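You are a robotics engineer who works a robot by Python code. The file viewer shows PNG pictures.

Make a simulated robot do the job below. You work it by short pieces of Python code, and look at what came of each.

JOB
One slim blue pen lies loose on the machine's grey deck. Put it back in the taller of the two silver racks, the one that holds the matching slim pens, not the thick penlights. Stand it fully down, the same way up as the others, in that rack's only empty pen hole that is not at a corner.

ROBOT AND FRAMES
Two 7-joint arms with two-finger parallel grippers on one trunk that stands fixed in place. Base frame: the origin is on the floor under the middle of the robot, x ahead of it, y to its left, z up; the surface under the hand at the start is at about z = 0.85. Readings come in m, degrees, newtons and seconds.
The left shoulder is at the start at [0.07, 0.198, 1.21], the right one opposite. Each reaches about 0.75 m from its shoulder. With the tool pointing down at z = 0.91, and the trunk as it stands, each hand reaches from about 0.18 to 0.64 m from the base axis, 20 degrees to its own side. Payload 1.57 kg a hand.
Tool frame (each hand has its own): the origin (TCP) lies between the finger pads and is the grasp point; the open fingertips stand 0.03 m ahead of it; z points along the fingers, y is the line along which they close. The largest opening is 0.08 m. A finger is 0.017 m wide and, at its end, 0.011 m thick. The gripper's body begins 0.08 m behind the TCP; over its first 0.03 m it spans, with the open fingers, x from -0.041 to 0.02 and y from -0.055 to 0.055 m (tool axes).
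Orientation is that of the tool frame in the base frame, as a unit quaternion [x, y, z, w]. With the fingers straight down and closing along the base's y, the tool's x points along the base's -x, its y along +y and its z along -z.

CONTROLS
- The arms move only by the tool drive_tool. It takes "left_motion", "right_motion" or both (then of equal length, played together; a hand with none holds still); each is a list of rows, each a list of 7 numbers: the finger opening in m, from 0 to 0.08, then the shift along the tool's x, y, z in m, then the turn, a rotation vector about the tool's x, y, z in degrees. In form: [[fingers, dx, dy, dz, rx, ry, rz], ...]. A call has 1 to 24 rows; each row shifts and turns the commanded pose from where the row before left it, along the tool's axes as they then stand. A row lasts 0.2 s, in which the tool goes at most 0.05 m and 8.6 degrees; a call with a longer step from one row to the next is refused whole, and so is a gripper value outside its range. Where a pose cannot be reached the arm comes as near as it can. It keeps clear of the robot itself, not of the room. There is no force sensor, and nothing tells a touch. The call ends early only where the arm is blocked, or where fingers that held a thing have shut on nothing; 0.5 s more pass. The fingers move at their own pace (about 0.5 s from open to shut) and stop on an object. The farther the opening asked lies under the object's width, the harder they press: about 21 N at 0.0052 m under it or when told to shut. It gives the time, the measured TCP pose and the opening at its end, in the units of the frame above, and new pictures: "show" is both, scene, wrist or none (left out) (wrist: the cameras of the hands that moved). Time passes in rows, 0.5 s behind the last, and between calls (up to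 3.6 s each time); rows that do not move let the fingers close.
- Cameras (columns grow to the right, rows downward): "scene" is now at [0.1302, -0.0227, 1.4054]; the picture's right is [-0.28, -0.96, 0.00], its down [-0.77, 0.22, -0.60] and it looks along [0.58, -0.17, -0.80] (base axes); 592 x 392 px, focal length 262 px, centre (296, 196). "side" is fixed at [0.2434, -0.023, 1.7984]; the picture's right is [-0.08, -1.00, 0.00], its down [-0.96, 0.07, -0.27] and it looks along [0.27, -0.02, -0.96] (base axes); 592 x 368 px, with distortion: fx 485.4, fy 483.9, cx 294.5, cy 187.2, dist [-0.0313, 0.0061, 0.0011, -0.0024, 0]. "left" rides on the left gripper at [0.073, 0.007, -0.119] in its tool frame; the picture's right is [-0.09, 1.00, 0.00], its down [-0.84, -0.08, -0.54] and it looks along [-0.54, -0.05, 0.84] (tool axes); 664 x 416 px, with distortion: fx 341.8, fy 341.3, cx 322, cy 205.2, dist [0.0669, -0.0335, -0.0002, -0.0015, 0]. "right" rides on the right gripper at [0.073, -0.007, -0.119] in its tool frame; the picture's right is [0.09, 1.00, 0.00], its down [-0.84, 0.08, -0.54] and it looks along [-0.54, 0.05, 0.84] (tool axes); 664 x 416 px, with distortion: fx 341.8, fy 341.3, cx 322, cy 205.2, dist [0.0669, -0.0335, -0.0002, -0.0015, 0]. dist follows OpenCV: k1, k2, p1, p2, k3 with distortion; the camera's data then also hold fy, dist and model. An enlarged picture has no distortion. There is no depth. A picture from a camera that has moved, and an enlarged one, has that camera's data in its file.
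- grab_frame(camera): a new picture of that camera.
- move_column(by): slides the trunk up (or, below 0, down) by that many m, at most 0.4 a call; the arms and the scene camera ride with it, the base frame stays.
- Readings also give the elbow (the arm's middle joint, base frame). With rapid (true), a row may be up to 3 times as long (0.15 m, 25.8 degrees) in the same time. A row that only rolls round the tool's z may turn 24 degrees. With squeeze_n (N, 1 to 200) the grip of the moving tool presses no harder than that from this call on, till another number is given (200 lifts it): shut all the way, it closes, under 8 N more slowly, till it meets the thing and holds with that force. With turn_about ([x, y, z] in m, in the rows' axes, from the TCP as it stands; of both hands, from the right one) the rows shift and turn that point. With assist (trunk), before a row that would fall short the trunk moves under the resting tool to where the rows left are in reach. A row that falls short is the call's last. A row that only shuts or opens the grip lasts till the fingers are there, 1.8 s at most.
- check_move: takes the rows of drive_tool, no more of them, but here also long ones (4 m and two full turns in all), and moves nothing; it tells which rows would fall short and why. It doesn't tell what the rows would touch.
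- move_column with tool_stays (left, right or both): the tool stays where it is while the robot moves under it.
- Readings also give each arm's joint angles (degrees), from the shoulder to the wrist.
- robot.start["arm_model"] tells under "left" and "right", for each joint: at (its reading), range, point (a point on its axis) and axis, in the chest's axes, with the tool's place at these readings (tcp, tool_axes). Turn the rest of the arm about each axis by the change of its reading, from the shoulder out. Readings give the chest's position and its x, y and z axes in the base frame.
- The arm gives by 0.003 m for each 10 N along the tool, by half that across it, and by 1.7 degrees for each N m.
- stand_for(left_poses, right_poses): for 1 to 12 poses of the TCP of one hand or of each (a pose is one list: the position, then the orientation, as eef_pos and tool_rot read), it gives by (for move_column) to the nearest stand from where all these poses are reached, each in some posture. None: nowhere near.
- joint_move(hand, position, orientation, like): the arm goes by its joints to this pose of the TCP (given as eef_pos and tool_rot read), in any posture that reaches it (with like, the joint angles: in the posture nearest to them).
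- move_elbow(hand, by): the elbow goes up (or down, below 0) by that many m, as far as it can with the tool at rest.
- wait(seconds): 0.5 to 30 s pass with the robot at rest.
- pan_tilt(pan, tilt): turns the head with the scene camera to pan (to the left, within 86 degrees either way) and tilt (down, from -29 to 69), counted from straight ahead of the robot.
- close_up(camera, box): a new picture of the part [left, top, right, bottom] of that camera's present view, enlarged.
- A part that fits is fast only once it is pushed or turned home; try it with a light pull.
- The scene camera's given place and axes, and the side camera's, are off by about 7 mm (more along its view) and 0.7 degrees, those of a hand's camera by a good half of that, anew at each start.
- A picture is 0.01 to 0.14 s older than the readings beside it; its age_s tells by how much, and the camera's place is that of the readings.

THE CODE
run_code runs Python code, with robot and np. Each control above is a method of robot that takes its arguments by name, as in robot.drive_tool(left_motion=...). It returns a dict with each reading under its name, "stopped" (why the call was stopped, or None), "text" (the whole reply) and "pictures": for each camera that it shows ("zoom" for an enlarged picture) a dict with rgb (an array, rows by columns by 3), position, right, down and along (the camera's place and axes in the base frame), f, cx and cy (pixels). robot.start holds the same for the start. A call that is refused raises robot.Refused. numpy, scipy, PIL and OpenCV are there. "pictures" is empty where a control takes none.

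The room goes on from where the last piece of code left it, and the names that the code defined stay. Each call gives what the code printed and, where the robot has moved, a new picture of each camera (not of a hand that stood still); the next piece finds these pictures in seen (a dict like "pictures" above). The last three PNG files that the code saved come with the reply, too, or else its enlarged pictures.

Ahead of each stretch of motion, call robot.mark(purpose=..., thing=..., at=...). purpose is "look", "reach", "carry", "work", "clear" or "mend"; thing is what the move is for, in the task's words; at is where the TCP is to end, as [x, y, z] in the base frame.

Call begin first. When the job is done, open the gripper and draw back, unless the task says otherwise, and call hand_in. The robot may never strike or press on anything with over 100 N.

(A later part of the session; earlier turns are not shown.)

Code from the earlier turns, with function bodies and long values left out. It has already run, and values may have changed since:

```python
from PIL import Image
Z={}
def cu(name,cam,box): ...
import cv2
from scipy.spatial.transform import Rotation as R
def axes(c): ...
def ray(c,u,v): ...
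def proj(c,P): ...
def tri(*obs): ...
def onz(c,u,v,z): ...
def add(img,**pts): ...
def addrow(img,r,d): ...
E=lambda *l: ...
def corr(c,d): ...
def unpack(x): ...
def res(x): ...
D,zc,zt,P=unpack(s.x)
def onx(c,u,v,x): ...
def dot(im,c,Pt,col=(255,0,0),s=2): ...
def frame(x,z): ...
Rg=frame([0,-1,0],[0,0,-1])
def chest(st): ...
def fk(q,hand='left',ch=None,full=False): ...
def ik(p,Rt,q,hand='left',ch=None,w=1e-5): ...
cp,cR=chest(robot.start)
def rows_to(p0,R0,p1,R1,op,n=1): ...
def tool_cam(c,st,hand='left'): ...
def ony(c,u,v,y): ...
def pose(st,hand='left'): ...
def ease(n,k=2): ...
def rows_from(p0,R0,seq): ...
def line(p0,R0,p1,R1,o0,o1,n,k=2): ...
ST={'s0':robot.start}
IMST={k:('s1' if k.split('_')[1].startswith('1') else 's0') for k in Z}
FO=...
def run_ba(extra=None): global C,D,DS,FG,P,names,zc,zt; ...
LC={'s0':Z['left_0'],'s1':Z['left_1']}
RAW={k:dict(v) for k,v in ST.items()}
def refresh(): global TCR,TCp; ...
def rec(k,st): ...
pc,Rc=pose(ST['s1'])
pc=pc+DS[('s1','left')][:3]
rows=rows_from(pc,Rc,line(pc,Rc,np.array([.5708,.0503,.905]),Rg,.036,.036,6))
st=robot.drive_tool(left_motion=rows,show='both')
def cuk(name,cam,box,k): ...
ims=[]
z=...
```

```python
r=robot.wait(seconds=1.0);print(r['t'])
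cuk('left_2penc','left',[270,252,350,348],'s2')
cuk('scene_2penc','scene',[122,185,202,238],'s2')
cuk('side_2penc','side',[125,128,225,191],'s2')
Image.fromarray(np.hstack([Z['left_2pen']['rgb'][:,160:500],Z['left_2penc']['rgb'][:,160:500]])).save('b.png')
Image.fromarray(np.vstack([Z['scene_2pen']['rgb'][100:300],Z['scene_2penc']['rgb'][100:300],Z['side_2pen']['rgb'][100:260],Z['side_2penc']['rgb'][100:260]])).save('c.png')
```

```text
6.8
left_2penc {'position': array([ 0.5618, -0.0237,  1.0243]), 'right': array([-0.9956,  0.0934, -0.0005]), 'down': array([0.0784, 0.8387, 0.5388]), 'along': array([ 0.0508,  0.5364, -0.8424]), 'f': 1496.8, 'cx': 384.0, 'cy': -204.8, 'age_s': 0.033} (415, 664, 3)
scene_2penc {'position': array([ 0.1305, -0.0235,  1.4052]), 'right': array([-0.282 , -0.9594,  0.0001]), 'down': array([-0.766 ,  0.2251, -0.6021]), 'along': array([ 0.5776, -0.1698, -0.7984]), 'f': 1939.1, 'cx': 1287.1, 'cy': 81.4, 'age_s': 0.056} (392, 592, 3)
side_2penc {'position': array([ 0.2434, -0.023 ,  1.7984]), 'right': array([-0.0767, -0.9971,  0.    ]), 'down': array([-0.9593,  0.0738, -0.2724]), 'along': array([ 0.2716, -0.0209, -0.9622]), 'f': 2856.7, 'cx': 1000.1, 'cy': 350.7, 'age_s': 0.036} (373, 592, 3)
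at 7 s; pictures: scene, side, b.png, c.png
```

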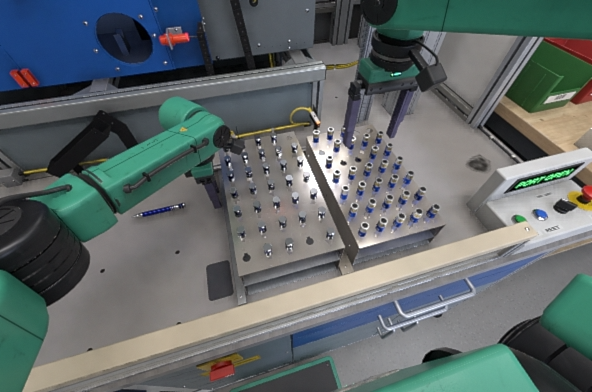

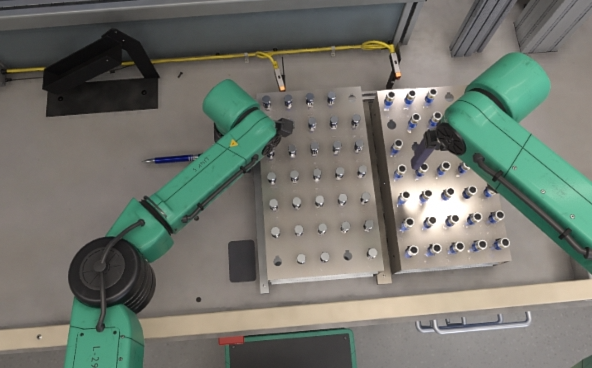

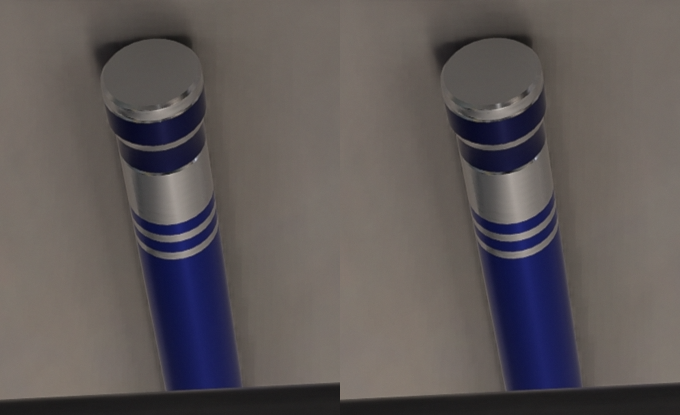

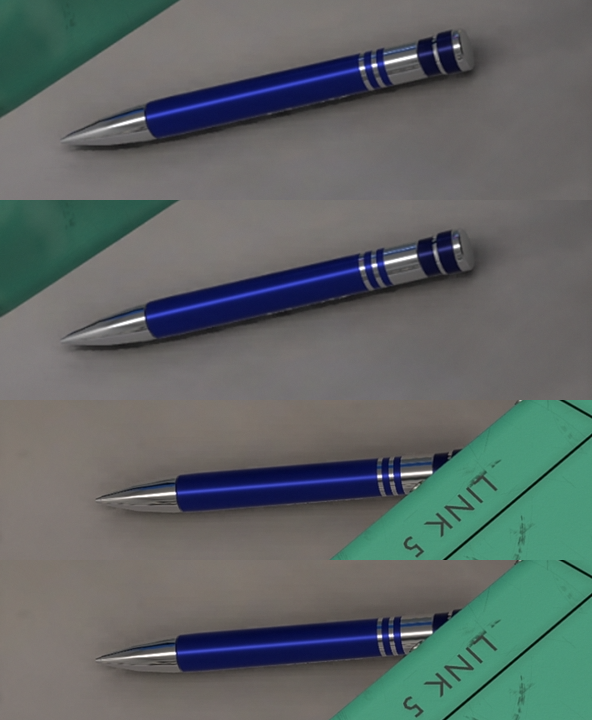

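```python
def big(im,box,s=4,g=1.0):
    a=im[box[1]:box[3],box[0]:box[2]]
    a=(255*(a/255.)**g).astype(np.uint8)
    return cv2.resize(a,None,fx=s,fy=s,interpolation=cv2.INTER_CUBIC)
Image.fromarray(np.vstack([big(Z['scene_2penc']['rgb'],(200,115,490,235),4,.6),big(Z['side_2penc']['rgb'],(200,135,490,225),4,.6)])).save('b.png')
Z['left_2full']=seen['left'] if 'left' in seen else LC['s2'];Z['left_2full']=LC['s2'];IMST['left_2full']='s2'
Image.fromarray(np.hstack([big(Z['left_2']['rgb'],(270,190,360,320),5,.7),big(Z['scene_2']['rgb'],(0,220,190,350),5,.7)])).save('c.png')
add('left_2full',cap40=(474,149),cap50=(68,182),deck3=(649.5,395))
add('left_2',deck1=(563,224.5))
add('left_2penc',qend=(311,75));add('scene_2penc',qend=(466,150),qtip=(60,241));add('side_2penc',qtip=(95,200))
P['qend']=np.array([.573,.13,.862]);P['qtip']=np.array([.573,.26,.862])
run_ba()
```

```text
rms 0.5283131829471341 zc 0.9865392504837133 zt 0.966590512998376 FG [0.0083 0.0009 0.0263] finger res [-0.5  0.3  0.2 -1.2  0.2 -0.2  0.2 -0.3  0.5  0.9 -0.1  0.4 -0.9 -0.1
  0.1  0.7 -0.4  0.   0.5 -0.2  0.2 -0.5]
  big ('left_caps', 'h64', array([ 28., 376.])) [ 0.4116 -2.6139]
scene [ 0.0035 -0.0063  0.0027] [ 0.4812  0.0206 -0.1152]
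side [-0.     -0.0001  0.0103] [ 0.0247 -0.1281  0.2245]
left [0.002  0.0043 0.0016] [-0.2914 -0.2656 -0.2284]
right [ 0.0027 -0.0035  0.0022] [-0.1417 -0.2169 -0.1759]
('s0', 'left') [-0.0001 -0.0001  0.0012] [-0.0725 -0.0122  0.0761]
('s0', 'right') [-0.0005 -0.0003  0.0002] [-0.089  -0.0651 -0.0046]
('s0', 'scene') [ 0.0001 -0.0003  0.0001] [-0.015   0.0014  0.0174]
('s1', 'left') [-0.0006  0.     -0.0004] [ 0.0043 -0.0728 -0.071 ]
('s2', 'left') [ 0.0008  0.0007 -0.0008] [ 0.0147  0.0389 -0.005 ]
('s2', 'scene') [ 0.0002 -0.      0.0001] [-0.0006 -0.0325 -0.0117]
cap02 [ 0.3507 -0.08    0.9866]
cap04 [ 0.3504 -0.1591  0.9865]
cap40 [ 0.5451 -0.0008  0.9866]
cap50 [ 0.594  -0.0008  0.9866]
deck1 [0.4623 0.1553 0.8555]
deck2 [0.3058 0.1559 0.8555]
deck3 [0.3058 0.3124 0.8555]
h00 [ 0.3506 -0.0003  0.9666]
h03 [ 0.3502 -0.1194  0.9666]
h64 [ 0.6424 -0.1598  0.9666]
pend [0.5708 0.0426 0.8631]
ptip [0.5703 0.1743 0.8616]
qend [0.5868 0.1325 0.8636]
qtip [0.5864 0.2632 0.8634]
tFL [0.6661 0.0176 0.9666]
tFR [ 0.6654 -0.1785  0.9666]
tNL [0.3209 0.018  0.9666]
tNR [ 0.3208 -0.1775  0.9666]
at 7 s; pictures: b.png, c.png
```

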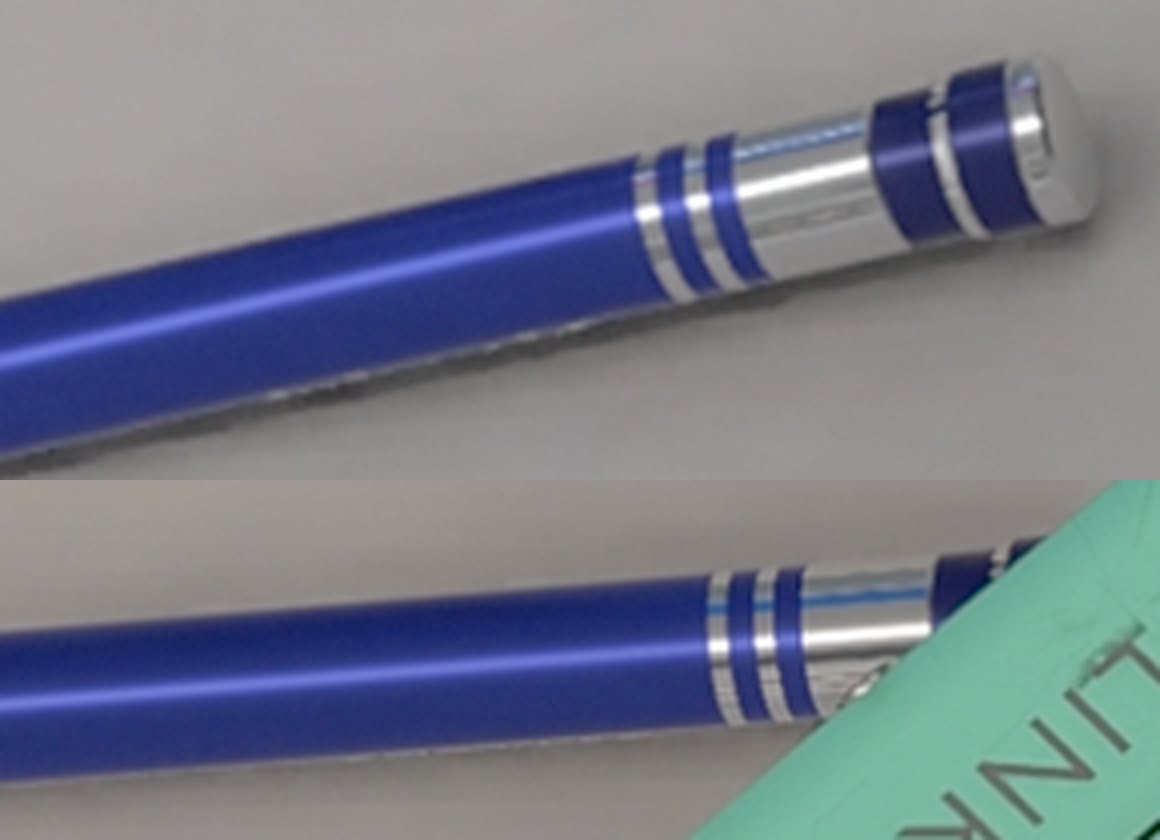

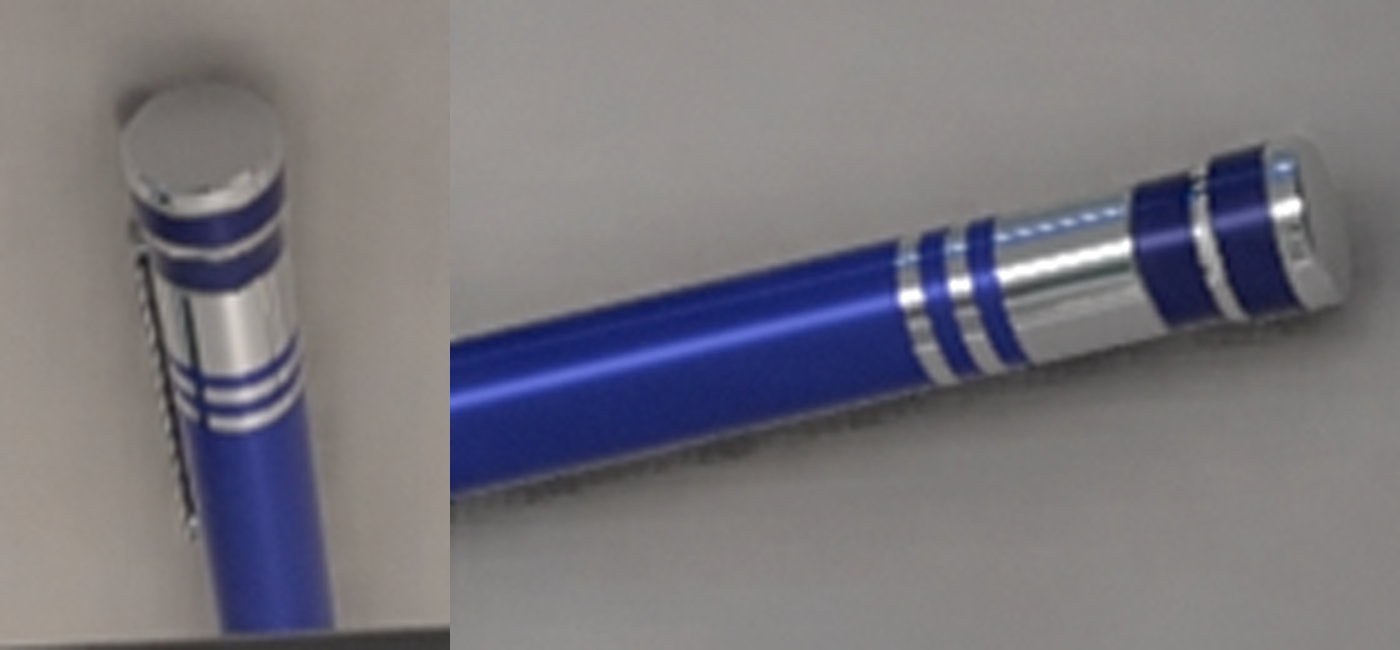

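```python
H=P['h03'].copy()
def place_pose(beta,yaw,h,s=1,d=.02):
    # yaw: 90 = hand points +x ; 0 = hand points -y ; h = height of grasp point
    b=np.radians(beta);t=np.radians(yaw);f=np.array([np.sin(t),-np.cos(t),0])
    z=f*np.cos(b)+np.array([0,0,-np.sin(b)]);Rt=frame(s*np.array([0,0,1.]),z)
    return np.r_[H[:2],h]-d*z,Rt
for beta in(0,10,20):
  for yaw in(75,90):
    for s_ in(1,-1):
        ps=[place_pose(beta,yaw,h,s_) for h in(1.115,.98)]
        print(beta,yaw,s_,[robot.stand_for(left_poses=[list(p)+list(r.as_quat())])['by'] for p,r in ps],robot.stand_for(left_poses=[list(p)+list(r.as_quat()) for p,r in ps])['by'])
ch=(cp+[0,0,.15],cR)
q=np.array(RAW['s2']['left_joint angles'])
p=np.array([.587,.141,.884+.15]);Rc=Rg
pa,Rf=place_pose(0,90,1.115);pf,_=place_pose(0,90,.98)
rows=rows_to(p,Rg,pa,Rf,.04,12)+rows_to(pa,Rf,pf,Rf,.04,3)
for r in rows:
    p=p+Rc.apply(r[1:4]);Rc=Rc*R.from_rotvec(np.radians(r[4:]))
    q,e1,e2=ik(p,Rc,q,ch=ch);pts=fk(q,ch=ch,full=True)[2];print(p,q.round(0),round(e1,4),round(e2,1),pts[3],pts[5])
```

```text
0 75 1 [0.1, 0.0] 0.1
0 75 -1 [0.1, 0.0] 0.1
0 90 1 [0.1, 0.0] 0.1
0 90 -1 [0.1, 0.0] 0.1
10 75 1 [-0.4, 0.0] -0.5
10 75 -1 [-0.4, 0.0] None
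10 90 1 [None, 0.0] None
10 90 -1 [None, 0.0] None
20 75 1 [-0.3, 0.1] -0.3
20 75 -1 [-0.3, 0.1] -0.3
20 90 1 [-0.3, 0.1] -0.3
20 90 -1 [-0.2, 0.1] None
[0.5656 0.1193 1.0408] [ 75.  29. -89.  77.  78. -73. 145.] 0.0 0.0 [0.2948 0.2946 1.2992] [0.5435 0.1393 1.2486]
[0.5442 0.0976 1.0475] [ 71.  37. -88.  94.  69. -66. 160.] 0.0 0.0 [0.2757 0.327  1.2917] [0.4985 0.1349 1.2491]
[0.5228 0.0759 1.0543] [ 57.  41. -75. 106.  53. -67. 172.] 0.0 0.0 [0.2473 0.3409 1.2515] [0.4528 0.1272 1.2455]
[0.5014 0.0542 1.061 ] [ 30.  32. -52. 114.  31. -75. 172.] 0.0 0.0 [0.1966 0.3122 1.1741] [0.4071 0.1158 1.2382]
[0.48   0.0325 1.0677] [ 13.  22. -44. 119.  12. -74. 172.] 0.0 0.0 [0.1453 0.2728 1.1313] [0.3621 0.1004 1.2277]
[0.4586 0.0108 1.0745] [ -0.  11. -41. 122.  -6. -68. 172.] 0.0 0.0 [0.0894 0.2282 1.1106] [0.3186 0.0808 1.2145]
[ 0.4372 -0.0109  1.0813] [-15.  -1. -41. 121. -24. -56. 172.] 0.0 0.0 [0.0277 0.1769 1.1127] [0.2772 0.057  1.1991]
[ 0.4158 -0.0326  1.088 ] [-31. -15. -41. 118. -41. -37. 172.] 0.0 0.0 [-0.0346  0.1151  1.1469] [0.2386 0.0289 1.1823]
[ 0.3944 -0.0543  1.0947] [-45. -23. -41. 117. -48. -19. 172.] 0.0058 4.1 [-0.0713  0.0841  1.1863] [0.2081 0.0164 1.1673]
[ 0.373  -0.076   1.1015] [-52. -23. -42. 117. -46.  -6. 172.] 0.0156 11.0 [-0.0916  0.0839  1.2053] [0.1831 0.015  1.1513]
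[ 0.3516 -0.0977  1.1082] [-52. -23. -51. 118.  54.  22.  72.] 0.0 0.0 [-0.0938  0.0811  1.2098] [ 0.1438 -0.0777  1.1304]
[ 0.3302 -0.1194  1.115 ] [-43. -19. -58. 105.  47.  44.  87.] 0.0 0.0 [-0.0736  0.0944  1.1818] [ 0.1202 -0.1194  1.115 ]
[ 0.3302 -0.1194  1.07  ] [-37. -18. -55.  96.  48.  49.  94.] 0.0 0.0 [-0.0545  0.1002  1.1649] [ 0.1202 -0.1194  1.07  ]
[ 0.3302 -0.1194  1.025 ] [-30. -18. -54.  84.  49.  54. 102.] 0.0 0.0 [-0.0312  0.1019  1.1509] [ 0.1202 -0.1194  1.025 ]
[ 0.3302 -0.1194  0.98  ] [-22. -19. -53.  70.  50.  61. 110.] 0.0 0.0 [-0.002   0.0972  1.1412] [ 0.1202 -0.1194  0.98  ]
at 7 s; pictures: scene, side
```

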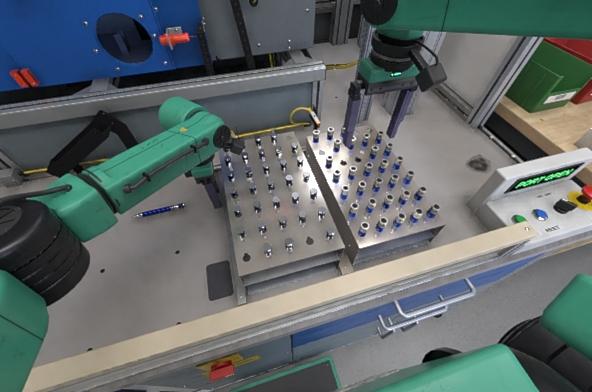

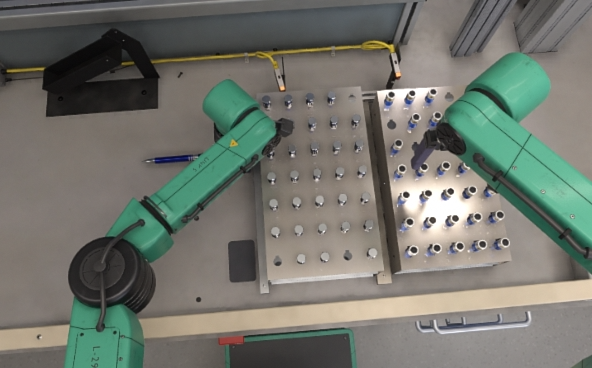

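```python
def carry_R(beta,tilt,yaw):
    # tilt 0..90 about x (pen from lying to standing), then yaw about z
    Rp=frame([0,-1,0],[0,np.sin(np.radians(beta)),-np.cos(np.radians(beta))])
    return R.from_euler('z',yaw,degrees=True)*R.from_euler('x',-tilt,degrees=True)*Rp
def sm(x): x=np.clip(x,0,1);return x*x*(3-2*x)
pc,Rc=pose(ST['s2'])
for beta in(0,8):
  for yaw in(80,90,100):
    g0=np.array([.587,.141,.864]);g1=np.r_[H[:2],1.11-.155]
    seq=[]
    for s in np.linspace(0,1,19):
        Rn=carry_R(beta,90*min(1,s/.7),yaw*np.clip((s-.35)/.65,0,1))
        g=g0+(g1-g0)*s;g[2]=g0[2]+(g1[2]+.02-g0[2])*sm(s/.5)
        seq.append((.015,g-Rn.apply([0,0,.02]),Rn))
    for h in(1.09,1.05,1.01,.98): seq.append((.015,np.r_[H[:2],h-.155]-Rn.apply([0,0,.02]),Rn))
    print(beta,yaw,robot.check_move(left_motion=rows_from(pc,Rc,seq))['text'])
    if yaw==90:
        q=np.array(RAW['s2']['left_joint angles'])
        for o,p,Rn in seq:
            q,e1,e2=ik(p,Rn,q);pts=fk(q,full=True)[2];print('  ',p,q.round(0),round(e1,4),round(e2,1),pts[3],pts[5])
cuk('side_2rail','side',[200,270,400,368],'s2');cuk('scene_2rail','scene',[180,255,390,392],'s2')
```

```text
0 80 every row is in reach
0 90 left hand would fall short: row 23 (row 23: the arm would meet the robot's body; short by 0.01 m and 0.0 degrees; the last pose is in reach with the trunk moved by -0.05 m; with assist the robot looks for a place from which the rows are in reach)
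   [0.587 0.141 0.884] [ 77.  16. -91.  51.  83. -79. 126.] 0.0 0.0 [0.312  0.2386 1.1526] [0.587 0.141 1.094]
   [0.5738 0.129  0.8877] [ 76.  23. -88.  62.  85. -77. 129.] 0.0 0.0 [0.3044 0.2692 1.1507] [0.5738 0.1551 1.096 ]
   [0.5607 0.117  0.8974] [ 74.  29. -84.  70.  89. -74. 130.] 0.0 0.0 [0.2951 0.2941 1.1493] [0.5607 0.1688 1.1009]
   [0.5475 0.1049 0.9114] [ 73.  34. -81.  78.  93. -72. 130.] 0.0 0.0 [0.2846 0.3149 1.148 ] [0.5475 0.1816 1.1069]
   [0.5344 0.0927 0.9279] [ 71.  38. -78.  84.  97. -69. 130.] 0.0 0.0 [0.2737 0.3325 1.1466] [0.5344 0.1931 1.1123]
   [0.5212 0.0803 0.945 ] [ 69.  42. -75.  89. 102. -67. 129.] 0.0 0.0 [0.2626 0.3471 1.1446] [0.5212 0.2029 1.1155]
   [0.5081 0.0678 0.9609] [ 67.  46. -71.  93. 107. -63. 127.] 0.0 0.0 [0.2516 0.3589 1.1414] [0.5081 0.2106 1.1148]
   [0.4935 0.055  0.9738] [ 63.  52. -70. 103. 108. -54. 132.] 0.0 0.0 [0.2314 0.3781 1.1385] [0.4784 0.2151 1.1088]
   [0.478  0.0416 0.982 ] [ 59.  58. -70. 114. 104. -39. 141.] 0.0 0.0 [0.2073 0.3966 1.1371] [0.438  0.2135 1.096 ]
   [0.4622 0.0276 0.9837] [ 52.  63. -73. 124.  89. -23. 155.] 0.0 0.0 [0.1852 0.4079 1.1309] [0.3951 0.2045 1.0748]
   [0.4464 0.013  0.9814] [ 18.  55. -49. 129.  56. -21. 172.] 0.0 0.0 [0.1366 0.392  1.0633] [0.3516 0.188  1.0482]
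   [ 0.4308 -0.0023  0.979 ] [ -5.  39. -37. 131.  35. -22. 172.] 0.0 0.0 [0.0746 0.3423 1.0034] [0.3093 0.1639 1.0205]
   [ 0.4153 -0.0182  0.9765] [-18.  23. -35. 130.  21. -16. 166.] 0.0 0.0 [0.0177 0.2831 0.9788] [0.2703 0.1328 0.9922]
   [ 0.4004 -0.0346  0.975 ] [-28.   9. -37. 127.  12.  -9. 159.] 0.0 0.0 [-0.0288  0.2223  0.9798] [0.2359 0.096  0.975 ]
   [ 0.3857 -0.0513  0.975 ] [-39.  -5. -39. 125.   2.  -6. 151.] 0.0 0.0 [-0.0673  0.1585  1.0031] [0.2052 0.0561 0.975 ]
   [ 0.3713 -0.0682  0.975 ] [-49. -17. -43. 121.  -3.   2. 142.] 0.0 0.0 [-0.091   0.1068  1.0401] [0.1781 0.0141 0.975 ]
   [ 0.3573 -0.0852  0.975 ] [-55. -23. -48. 119.  14.  10. 117.] 0.0 0.0 [-0.1007  0.0819  1.0671] [ 0.1548 -0.0295  0.975 ]
   [ 0.3436 -0.1023  0.975 ] [-54. -23. -53. 114.  30.  23.  99.] 0.0 0.0 [-0.0987  0.0806  1.0658] [ 0.1355 -0.0742  0.975 ]
   [ 0.3302 -0.1194  0.975 ] [-48. -23. -58. 106.  39.  40.  90.] 0.0 0.0 [-0.0847  0.0794  1.0517] [ 0.1202 -0.1194  0.975 ]
   [ 0.3302 -0.1194  0.935 ] [-43. -22. -54.  98.  40.  44.  96.] 0.0 0.0 [-0.0689  0.0855  1.0335] [ 0.1202 -0.1194  0.935 ]
   [ 0.3302 -0.1194  0.895 ] [-36. -21. -52.  89.  41.  49. 102.] 0.0 0.0 [-0.0496  0.0896  1.0174] [ 0.1202 -0.1194  0.895 ]
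   [ 0.3302 -0.1194  0.855 ] [-30. -21. -50.  77.  43.  55. 108.] 0.0 0.0 [-0.0259  0.0903  1.0041] [ 0.1202 -0.1194  0.855 ]
   [ 0.3302 -0.1194  0.825 ] [-24. -21. -50.  67.  44.  60. 113.] 0.0 0.0 [-0.0039  0.0873  0.9967] [ 0.1202 -0.1194  0.825 ]
0 100 left hand would fall short: row 19, 20, 21, 22, 23 (row 19: the arm would meet the robot's body; short by 0.004 m and 2.0 degrees; no clear posture reaches the last pose from here; it does with the tool turned by [0.0, 0.0, -15.0] degrees about the base axes; with assist the robot looks for a place from which the rows are in reach)
8 80 left hand would fall short: row 18, 19, 20 (row 18: the arm would meet the robot's body; short by 0.013 m and 4.0 degrees; another posture of the arm reaches the last pose; with assist the robot looks for a place from which the rows are in reach)
8 90 left hand would fall short: row 15, 16, 17, 18, 19, 20, 21, 22, 23 (row 15: the arm would meet the robot's body; short by 0.011 m and 4.0 degrees; another posture of the arm reaches the last pose; with assist the robot looks for a place from which the rows are in reach)
   [0.587  0.1382 0.8838] [ 78.  10. -95.  46.  79. -82. 129.] 0.0 0.0 [0.3151 0.213  1.1534] [0.587  0.109  1.0918]
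   [0.5738 0.1262 0.8878] [ 77.  18. -92.  60.  82. -80. 133.] 0.0 0.0 [0.3104 0.2494 1.1544] [0.5738 0.1231 1.0978]
   [0.5607 0.1143 0.8979] [ 77.  25. -88.  70.  84. -78. 135.] 0.0 0.0 [0.3028 0.2777 1.1549] [0.5607 0.1372 1.1066]
   [0.5475 0.1022 0.9122] [ 76.  30. -85.  78.  88. -75. 135.] 0.0 0.0 [0.2934 0.3011 1.1551] [0.5475 0.151  1.1165]
   [0.5344 0.0902 0.929 ] [ 75.  35. -82.  84.  92. -73. 136.] 0.0 0.0 [0.2832 0.3209 1.1548] [0.5344 0.1639 1.1256]
   [0.5212 0.078  0.9464] [ 73.  40. -78.  90.  96. -70. 136.] 0.0 0.0 [0.2724 0.3374 1.1536] [0.5212 0.1756 1.1323]
   [0.5081 0.0656 0.9626] [ 71.  44. -75.  95. 100. -67. 135.] 0.0 0.0 [0.2614 0.3513 1.1512] [0.5081 0.1856 1.135 ]
   [0.4937 0.053  0.9759] [ 68.  49. -73. 104. 101. -58. 141.] 0.0 0.0 [0.2426 0.371  1.148 ] [0.4805 0.1929 1.1319]
   [0.4784 0.04   0.9843] [ 64.  56. -73. 115.  96. -46. 151.] 0.0 0.0 [0.2193 0.3903 1.1444] [0.4424 0.1947 1.1216]
   [0.4627 0.0263 0.9861] [ 56.  61. -74. 125.  80. -32. 167.] 0.0 0.0 [0.1959 0.4031 1.1347] [0.4008 0.1897 1.1026]
   [0.4469 0.012  0.9839] [ 14.  47. -40. 131.  54. -40. 172.] 0.0 0.0 [0.1357 0.3701 1.0378] [0.3574 0.1772 1.0779]
   [ 0.4312 -0.0029  0.9817] [ -4.  33. -33. 134.  34. -39. 172.] 0.0 0.0 [0.077  0.3217 0.9905] [0.3143 0.157  1.0515]
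   [ 0.4156 -0.0185  0.9793] [-18.  20. -34. 134.  17. -31. 170.] 0.0 0.0 [0.0198 0.2688 0.9736] [0.2735 0.1295 1.0239]
   [ 0.4005 -0.0348  0.9778] [-29.   6. -37. 131.   2. -23. 165.] 0.0 0.0 [-0.0308  0.2073  0.9796] [0.2377 0.0946 1.007 ]
   [ 0.3858 -0.0514  0.9778] [-40.  -9. -41. 128. -11. -17. 159.] 0.0 0.0 [-0.0712  0.1403  1.0103] [0.2071 0.055  1.007 ]
   [ 0.3715 -0.0683  0.9778] [-53. -23. -46. 122. -23.  -6. 155.] 0.0 0.0 [-0.0962  0.0826  1.0614] [0.1802 0.0132 1.007 ]
   [ 0.3575 -0.0852  0.9778] [-36.  -2. -45. 132. 116.  27.  37.] 0.0001 0.0 [-0.0606  0.172   0.9967] [ 0.157 -0.03   1.007]
   [ 0.3438 -0.1023  0.9778] [-35.  -6. -56. 125.  91.  40.  53.] 0.0 0.0 [-0.0576  0.15    0.9988] [ 0.1377 -0.0744  1.007 ]
   [ 0.3304 -0.1194  0.9778] [-32. -11. -64. 115.  78.  53.  63.] 0.0 0.0 [-0.0478  0.1245  1.0005] [ 0.1225 -0.1194  1.007 ]
   [ 0.3304 -0.1194  0.9378] [-30. -10. -62. 109.  77.  54.  71.] 0.0 0.0 [-0.0371  0.1303  0.9928] [ 0.1225 -0.1194  0.967 ]
   [ 0.3304 -0.1194  0.8978] [-26. -10. -61. 100.  75.  56.  79.] 0.0 0.0 [-0.0238  0.1328  0.986 ] [ 0.1225 -0.1194  0.927 ]
   [ 0.3304 -0.1194  0.8578] [-22. -10. -60.  91.  74.  59.  88.] 0.0 0.0 [-0.0078  0.1312  0.9803] [ 0.1225 -0.1194  0.887 ]
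   [ 0.3304 -0.1194  0.8278] [-19. -11. -60.  82.  73.  61.  94.] 0.0 0.0 [0.0063 0.1265 0.9774] [ 0.1225 -0.1194  0.857 ]
8 100 left hand would fall short: row 15, 16, 17, 18, 19, 20, 21, 22, 23 (row 15: the arm would meet the robot's body; short by 0.023 m and 9.0 degrees; no clear posture reaches the last pose from here; it does with the tool turned by [-2.0, 0.0, -15.0] degrees about the base axes; with assist the robot looks for a place from which the rows are in reach)
side_2rail {'position': array([ 0.2434, -0.023 ,  1.7984]), 'right': array([-0.0767, -0.9971,  0.    ]), 'down': array([-0.9593,  0.0738, -0.2724]), 'along': array([ 0.2716, -0.0209, -0.9622]), 'f': 1430.0, 'cx': 278.7, 'cy': -194.2, 'age_s': 0.036} (373, 592, 3)
scene_2rail {'position': array([ 0.1305, -0.0235,  1.4052]), 'right': array([-0.282 , -0.9594,  0.0001]), 'down': array([-0.766 ,  0.2251, -0.6021]), 'along': array([ 0.5776, -0.1698, -0.7984]), 'f': 739.1, 'cx': 327.0, 'cy': -160.5, 'age_s': 0.056} (392, 592, 3)
at 7 s; pictures: scene, side, 101_zoom.png, 102_zoom.png
```

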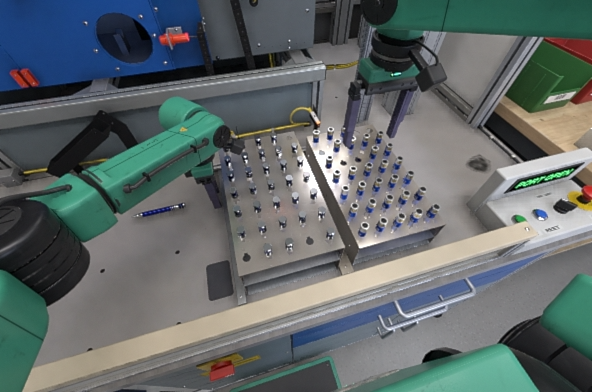

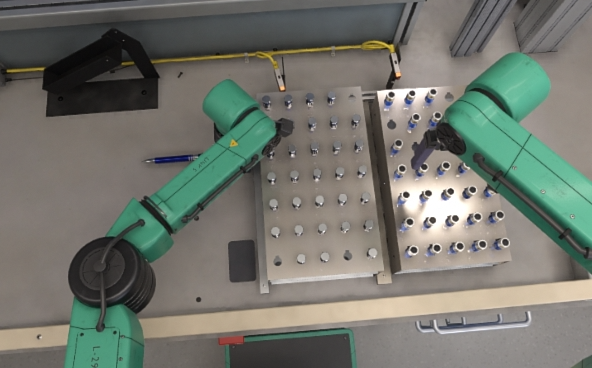

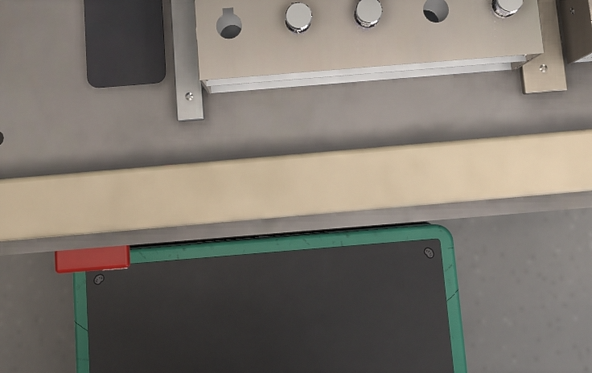

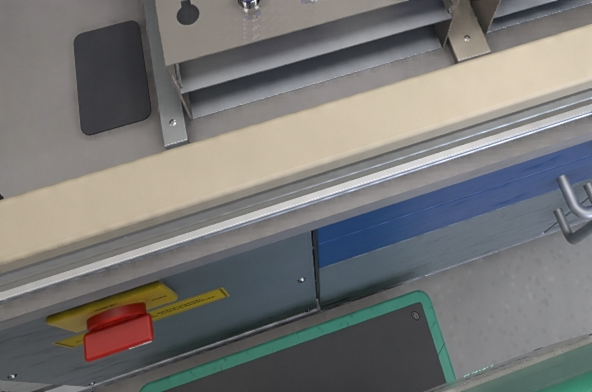

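```python
def cam(k):
    cn=k.split('_')[0];c=corr(Z[k],D[cn]);ds=DS.get((IMST[k],cn))
    if ds is not None:
        A=R.from_rotvec(ds[3:]).as_matrix()
        o=np.array(ST[IMST[k]][cn+'_eef_pos']) if cn in('left','right') else c['position']
        c['position']=o+A@(c['position']-o)+ds[:3];c['right'],c['down'],c['along']=(A@axes(c)).T
    return c
for z in(.90,.92,.94,.96):
    print(z,onz(cam('side_2rail'),296,155,z)[0].round(4),onz(cam('scene_2rail'),296,110,z)[0].round(4),'|',onz(cam('side_2rail'),296,214,z)[0].round(4),onz(cam('scene_2rail'),296,181,z)[0].round(4))
pc,Rc=pose(ST['s2']);pc=pc+DS[('s2','left')][:3]
pg=np.array([.5863,.159,.8865])
seq=[]
for s in ease(7):
    seq.append((.0369,np.array([pc[0]+(pg[0]-pc[0])*sm(s/.65),pc[1]+(pg[1]-pc[1])*s,pc[2]+(pg[2]-pc[2])*np.clip((s-.45)/.55,0,1)**2]),Rg))
rows=rows_from(pc,Rc,seq)
print(robot.check_move(left_motion=rows)['text'])
robot.mark(purpose='reach',thing='slim blue pen',at=[float(a) for a in pg])
st=robot.drive_tool(left_motion=rows,show='both');print(st['text']);rec('s3',st)
Z['left_3full']=LC['s3'];IMST['left_3full']='s3'
cuk('scene_3','scene',[115,165,215,231],'s3')
cuk('left_3','left',[220,60,420,200],'s3')
```

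```text
0.9 0.2783 0.2944 | 0.2441 0.2513
0.92 0.2775 0.2882 | 0.2442 0.2468
0.94 0.2768 0.2819 | 0.2442 0.2422
0.96 0.2761 0.2757 | 0.2443 0.2377
every row is in reach
t: 9.3
left_eef_pos: [0.5871, 0.1583, 0.8863]
left_tool_rot: [-0.707, 0.708, 0.001, 0.001]
left_opening: 0.0369
left_joint angles: [77.2, 19.3, -90.4, 55.0, 82.4, -79.2, 126.4]
left_elbow: [0.3098, 0.2544, 1.154]
right_eef_pos: [0.4711, -0.2718, 1.1036]
right_tool_rot: [0.0, 1.0, 0.001, -0.001]
right_opening: 0.0801
right_joint angles: [-33.3, 133.0, 37.9, 102.5, 123.6, -79.6, 35.3]
right_elbow: [0.1885, -0.3683, 1.353]
left joints allow a turn about the tool's z of: [290.0, -40.0]
trunk travel left (down, up): [-0.783, 0.157]
chest position: [0.0037, -0.0009, 1.2102]
chest axes: [[1.0, 0.0, -0.0032], [0.0, 1.0, 0.0006], [0.0032, -0.0006, 1.0]]
head pan, tilt: [-16.4, 52.8]
s0 [0.5089 0.181  1.1128] [0.5091, 0.1824, 1.1134] [ 0.0005 -1.     -0.0005  0.0007]
s1 [0.5707 0.0538 1.0126] [0.5707, 0.0531, 1.0135] [ 0.7068 -0.7075 -0.0018 -0.001 ]
s2 [0.5687 0.0503 0.9042] [0.5704, 0.0506, 0.903] [ 0.7065 -0.7078  0.0014  0.0021]
s3 [0.5874 0.1581 0.8867] [0.5871, 0.1583, 0.8863] [ 0.7068 -0.7075 -0.0001 -0.0012]
scene_3 {'position': array([ 0.1306, -0.0231,  1.4058]), 'right': array([-0.282 , -0.9594,  0.0004]), 'down': array([-0.7661,  0.2249, -0.6021]), 'along': array([ 0.5776, -0.17  , -0.7984]), 'f': 1552.1, 'cx': 1071.5, 'cy': 184.2, 'age_s': 0.028} (392, 592, 3)
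left_3 {'position': array([0.5802, 0.083 , 1.0058]), 'right': array([-0.9956,  0.0931, -0.0011]), 'down': array([0.0775, 0.8351, 0.5448]), 'along': array([ 0.0516,  0.5422, -0.8386]), 'f': 1022.8, 'cx': 337.5, 'cy': 430.4, 'age_s': 0.038} (415, 664, 3)
at 9 s; pictures: scene, left, side, 106_zoom.png, 107_zoom.png
```

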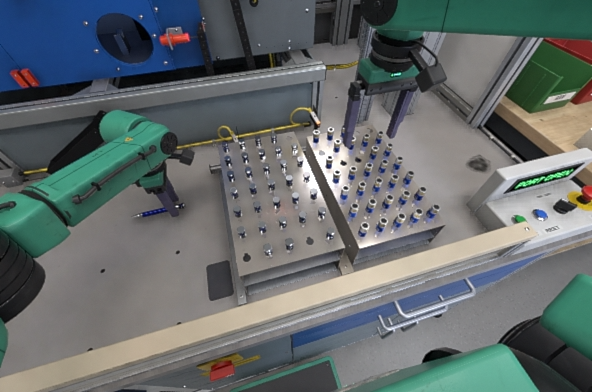

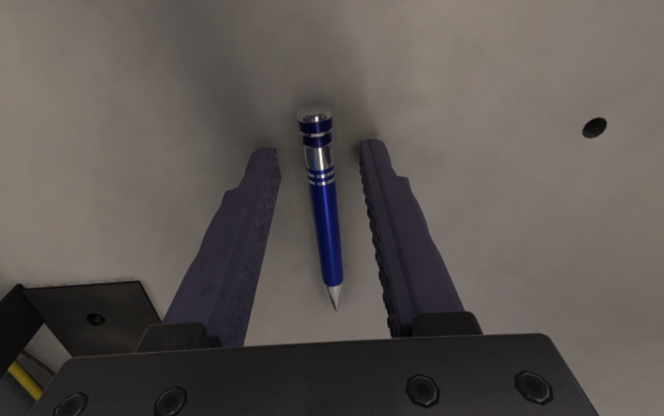

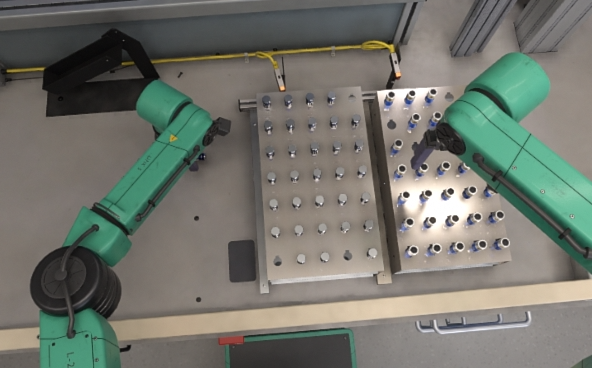

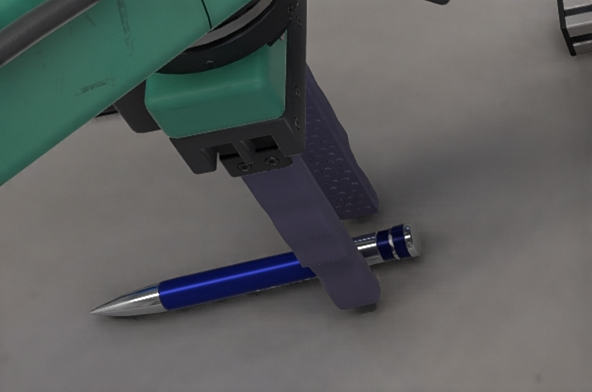

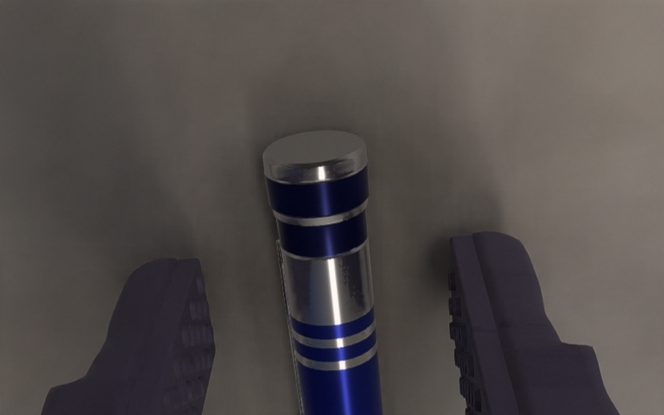

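```python
cuk('left_3b','left',[275,130,365,235],'s3')
cuk('left_3c','left',[290,240,380,320],'s3')
def enh(a,lo,hi): return np.clip((a.astype(float)-lo)/(hi-lo)*255,0,255).astype(np.uint8)
Image.fromarray(np.hstack([enh(big(Z['left_3b']['rgb'],(230,0,430,415),2),10,130),enh(big(Z['left_2penc']['rgb'],(230,0,430,415),2),40,170),big(Z['left_3c']['rgb'],(230,0,430,415),2)])).save('b.png')
add('left_3',qend=(314,149));add('left_3full',qtip=(336.7,311),deck1=(595,127.5))
add('scene_3',qtip=(90,312),qend=(414,241))
FO+=[('scene_3','left',1,-1,(377,212),2)]
run_ba()
p,Rt=pose(ST['s3']);ds=DS[('s3','left')];p=p+ds[:3];Rt=R.from_rotvec(ds[3:])*Rt
print(p,Rt.inv().apply(P['qend']-p),Rt.inv().apply(P['qtip']-p),Rt.inv().apply(P['deck1']-p))
```

```text
left_3b {'position': array([0.5802, 0.083 , 1.0058]), 'right': array([-0.9956,  0.0931, -0.0011]), 'down': array([0.0775, 0.8351, 0.5448]), 'along': array([ 0.0516,  0.5422, -0.8386]), 'f': 1351.7, 'cx': 339.7, 'cy': 296.8, 'age_s': 0.038} (415, 664, 3)
left_3c {'position': array([0.5802, 0.083 , 1.0058]), 'right': array([-0.9956,  0.0931, -0.0011]), 'down': array([0.0775, 0.8351, 0.5448]), 'along': array([ 0.0516,  0.5422, -0.8386]), 'f': 1785.8, 'cx': 264.2, 'cy': -181.9, 'age_s': 0.038} (415, 664, 3)
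rms 0.5310055006603123 zc 0.9859815848592682 zt 0.9659815674557457 FG [0.0083 0.0009 0.0263] finger res [-0.6  0.2  0.1 -1.2  0.2 -0.2  0.1 -0.3  0.5  0.9 -0.1  0.4 -0.9 -0.2
  0.1  0.6 -0.4 -0.1  0.4 -0.3  0.1 -0.5 -0.4  1. ]
  big ('left_caps', 'h64', array([ 28., 376.])) [ 0.3858 -2.5531]
scene [ 0.0033 -0.006   0.0025] [ 0.4667  0.0199 -0.1555]
side [ 0.0003 -0.0003  0.0094] [-0.0045 -0.1587  0.208 ]
left [0.0021 0.0044 0.0017] [-0.2752 -0.2631 -0.2145]
right [ 0.0026 -0.0035  0.0023] [-0.1415 -0.2092 -0.1856]
('s0', 'left') [-0.0003  0.0003  0.0012] [-0.0665 -0.0106  0.0984]
('s0', 'right') [-0.0006 -0.0004  0.    ] [-0.0869 -0.0644 -0.0023]
('s0', 'scene') [-0.0001 -0.0004  0.0003] [ 0.0004 -0.0021 -0.0005]
('s1', 'left') [-0.0004  0.0001 -0.0006] [ 0.0113 -0.0727 -0.0612]
('s2', 'left') [ 0.001   0.0007 -0.0012] [-0.0173  0.0577 -0.0232]
('s2', 'scene') [ 0.0002  0.0002 -0.0002] [ 0.0078 -0.0111 -0.008 ]
('s3', 'left') [-0.0001 -0.0004  0.0006] [ 0.0183 -0.027  -0.0126]
('s3', 'scene') [ 0.0001 -0.      0.    ] [-0.0251 -0.0164  0.0164]
cap02 [ 0.3505 -0.08    0.986 ]
cap04 [ 0.3502 -0.1592  0.986 ]
cap40 [ 0.5452 -0.0005  0.986 ]
cap50 [ 0.5941 -0.0005  0.986 ]
deck1 [0.4622 0.1558 0.8547]
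deck2 [0.3054 0.1564 0.8547]
deck3 [0.3055 0.3132 0.8547]
h00 [ 0.3504 -0.0001  0.966 ]
h03 [ 0.3501 -0.1194  0.966 ]
h64 [ 0.6426 -0.1597  0.966 ]
pend [0.5709 0.0429 0.8623]
ptip [0.5704 0.1748 0.8608]
qend [0.5871 0.1338 0.8617]
qtip [0.5868 0.2644 0.8614]
tFL [0.6663 0.0179 0.966 ]
tFR [ 0.6656 -0.1785  0.966 ]
tNL [0.3207 0.0182 0.966 ]
tNR [ 0.3206 -0.1777  0.966 ]
[0.5873 0.1577 0.8873] [0.0239 0.0002 0.0256] [-0.1067  0.0007  0.0261] [0.002  0.1252 0.0324]
at 9 s; pictures: b.png
```

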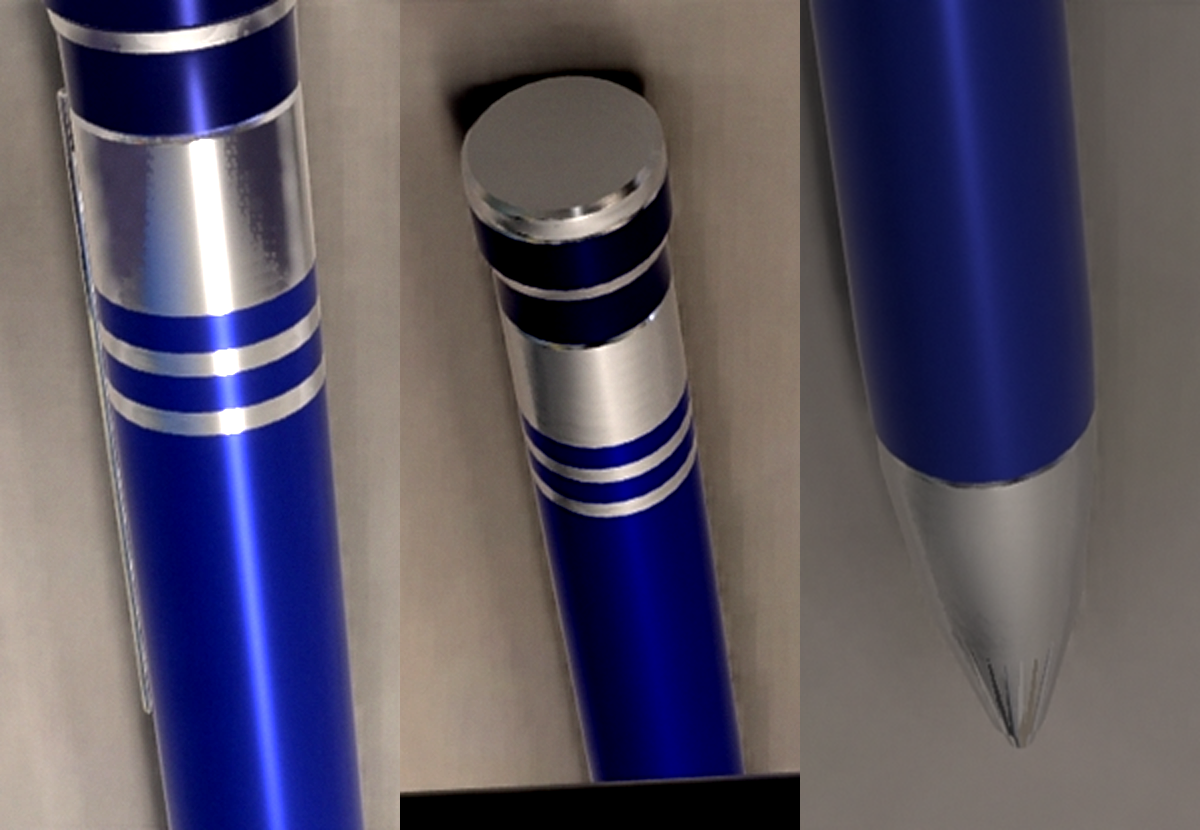

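```python
BETA=7
pc,Rc=p.copy(),Rt
Rp=carry_R(BETA,0,0)
g=np.array([.5871,.1443,.8617]);pg=g-Rp.apply([0,0,.0223])
rows=rows_from(pc,Rc,line(pc,Rc,pg,Rp,.0369,.028,3,1))
print(pg,robot.check_move(left_motion=rows)['text'])
robot.mark(purpose='reach',thing='slim blue pen',at=[float(a) for a in pg])
st=robot.drive_tool(left_motion=rows,show='both');print(st['text']);rec('s4',st)
Z['left_4full']=LC['s4'];IMST['left_4full']='s4'
cuk('scene_4','scene',[115,165,215,231],'s4')
cuk('left_4','left',[220,80,420,220],'s4')
cuk('left_4c','left',[290,240,380,320],'s4')
```

```text
[0.5871 0.1416 0.8838] every row is in reach
t: 11.0
left_eef_pos: [0.587, 0.143, 0.882]
left_tool_rot: [0.708, -0.704, -0.044, -0.044]
left_opening: 0.0281
left_joint angles: [77.3, 12.9, -93.6, 50.9, 78.7, -81.6, 130.4]
left_elbow: [0.3119, 0.2258, 1.1525]
right_eef_pos: [0.4711, -0.272, 1.1036]
right_tool_rot: [0.0, 1.0, 0.001, -0.001]
right_opening: 0.0801
right_joint angles: [-33.3, 133.0, 37.9, 102.5, 123.6, -79.6, 35.3]
right_elbow: [0.1885, -0.3683, 1.353]
left joints allow a turn about the tool's z of: [300.0, -40.0]
trunk travel left (down, up): [-0.783, 0.157]
chest position: [0.0036, -0.001, 1.2102]
chest axes: [[1.0, 0.0, -0.0032], [0.0, 1.0, 0.0006], [0.0032, -0.0006, 1.0]]
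head pan, tilt: [-16.4, 52.8]
s0 [0.509  0.1809 1.1126] [0.5091, 0.1824, 1.1134] [ 0.0005 -1.     -0.0005  0.0004]
s1 [0.5707 0.0539 1.0124] [0.5707, 0.0531, 1.0135] [ 0.7068 -0.7074 -0.0021 -0.0012]
s2 [0.5687 0.0504 0.904 ] [0.5704, 0.0506, 0.903] [ 0.7065 -0.7077  0.0012  0.0018]
s3 [0.5874 0.1582 0.8865] [0.5871, 0.1583, 0.8863] [ 0.7068 -0.7074 -0.0003 -0.0014]
s4 [0.5869 0.1426 0.8826] [0.587, 0.143, 0.882] [ 0.7077 -0.7039 -0.043  -0.0432]
scene_4 {'position': array([ 0.1305, -0.0232,  1.4058]), 'right': array([-0.282 , -0.9594,  0.0003]), 'down': array([-0.7661,  0.225 , -0.6021]), 'along': array([ 0.5776, -0.17  , -0.7984]), 'f': 1552.1, 'cx': 1071.5, 'cy': 184.2, 'age_s': 0.036} (392, 592, 3)
left_4 {'position': array([0.5803, 0.0537, 0.9921]), 'right': array([-0.9963,  0.0861,  0.0108]), 'down': array([0.0731, 0.7646, 0.6403]), 'along': array([ 0.0469,  0.6387, -0.768 ]), 'f': 1019.3, 'cx': 337.4, 'cy': 370.6, 'age_s': 0.047} (415, 664, 3)
left_4c {'position': array([0.5803, 0.0537, 0.9921]), 'right': array([-0.9963,  0.0861,  0.0108]), 'down': array([0.0731, 0.7646, 0.6403]), 'along': array([ 0.0469,  0.6387, -0.768 ]), 'f': 1785.8, 'cx': 264.2, 'cy': -181.9, 'age_s': 0.047} (415, 664, 3)
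at 11 s; pictures: scene, left, side, 113_zoom.png, 114_zoom.png, 115_zoom.png
```

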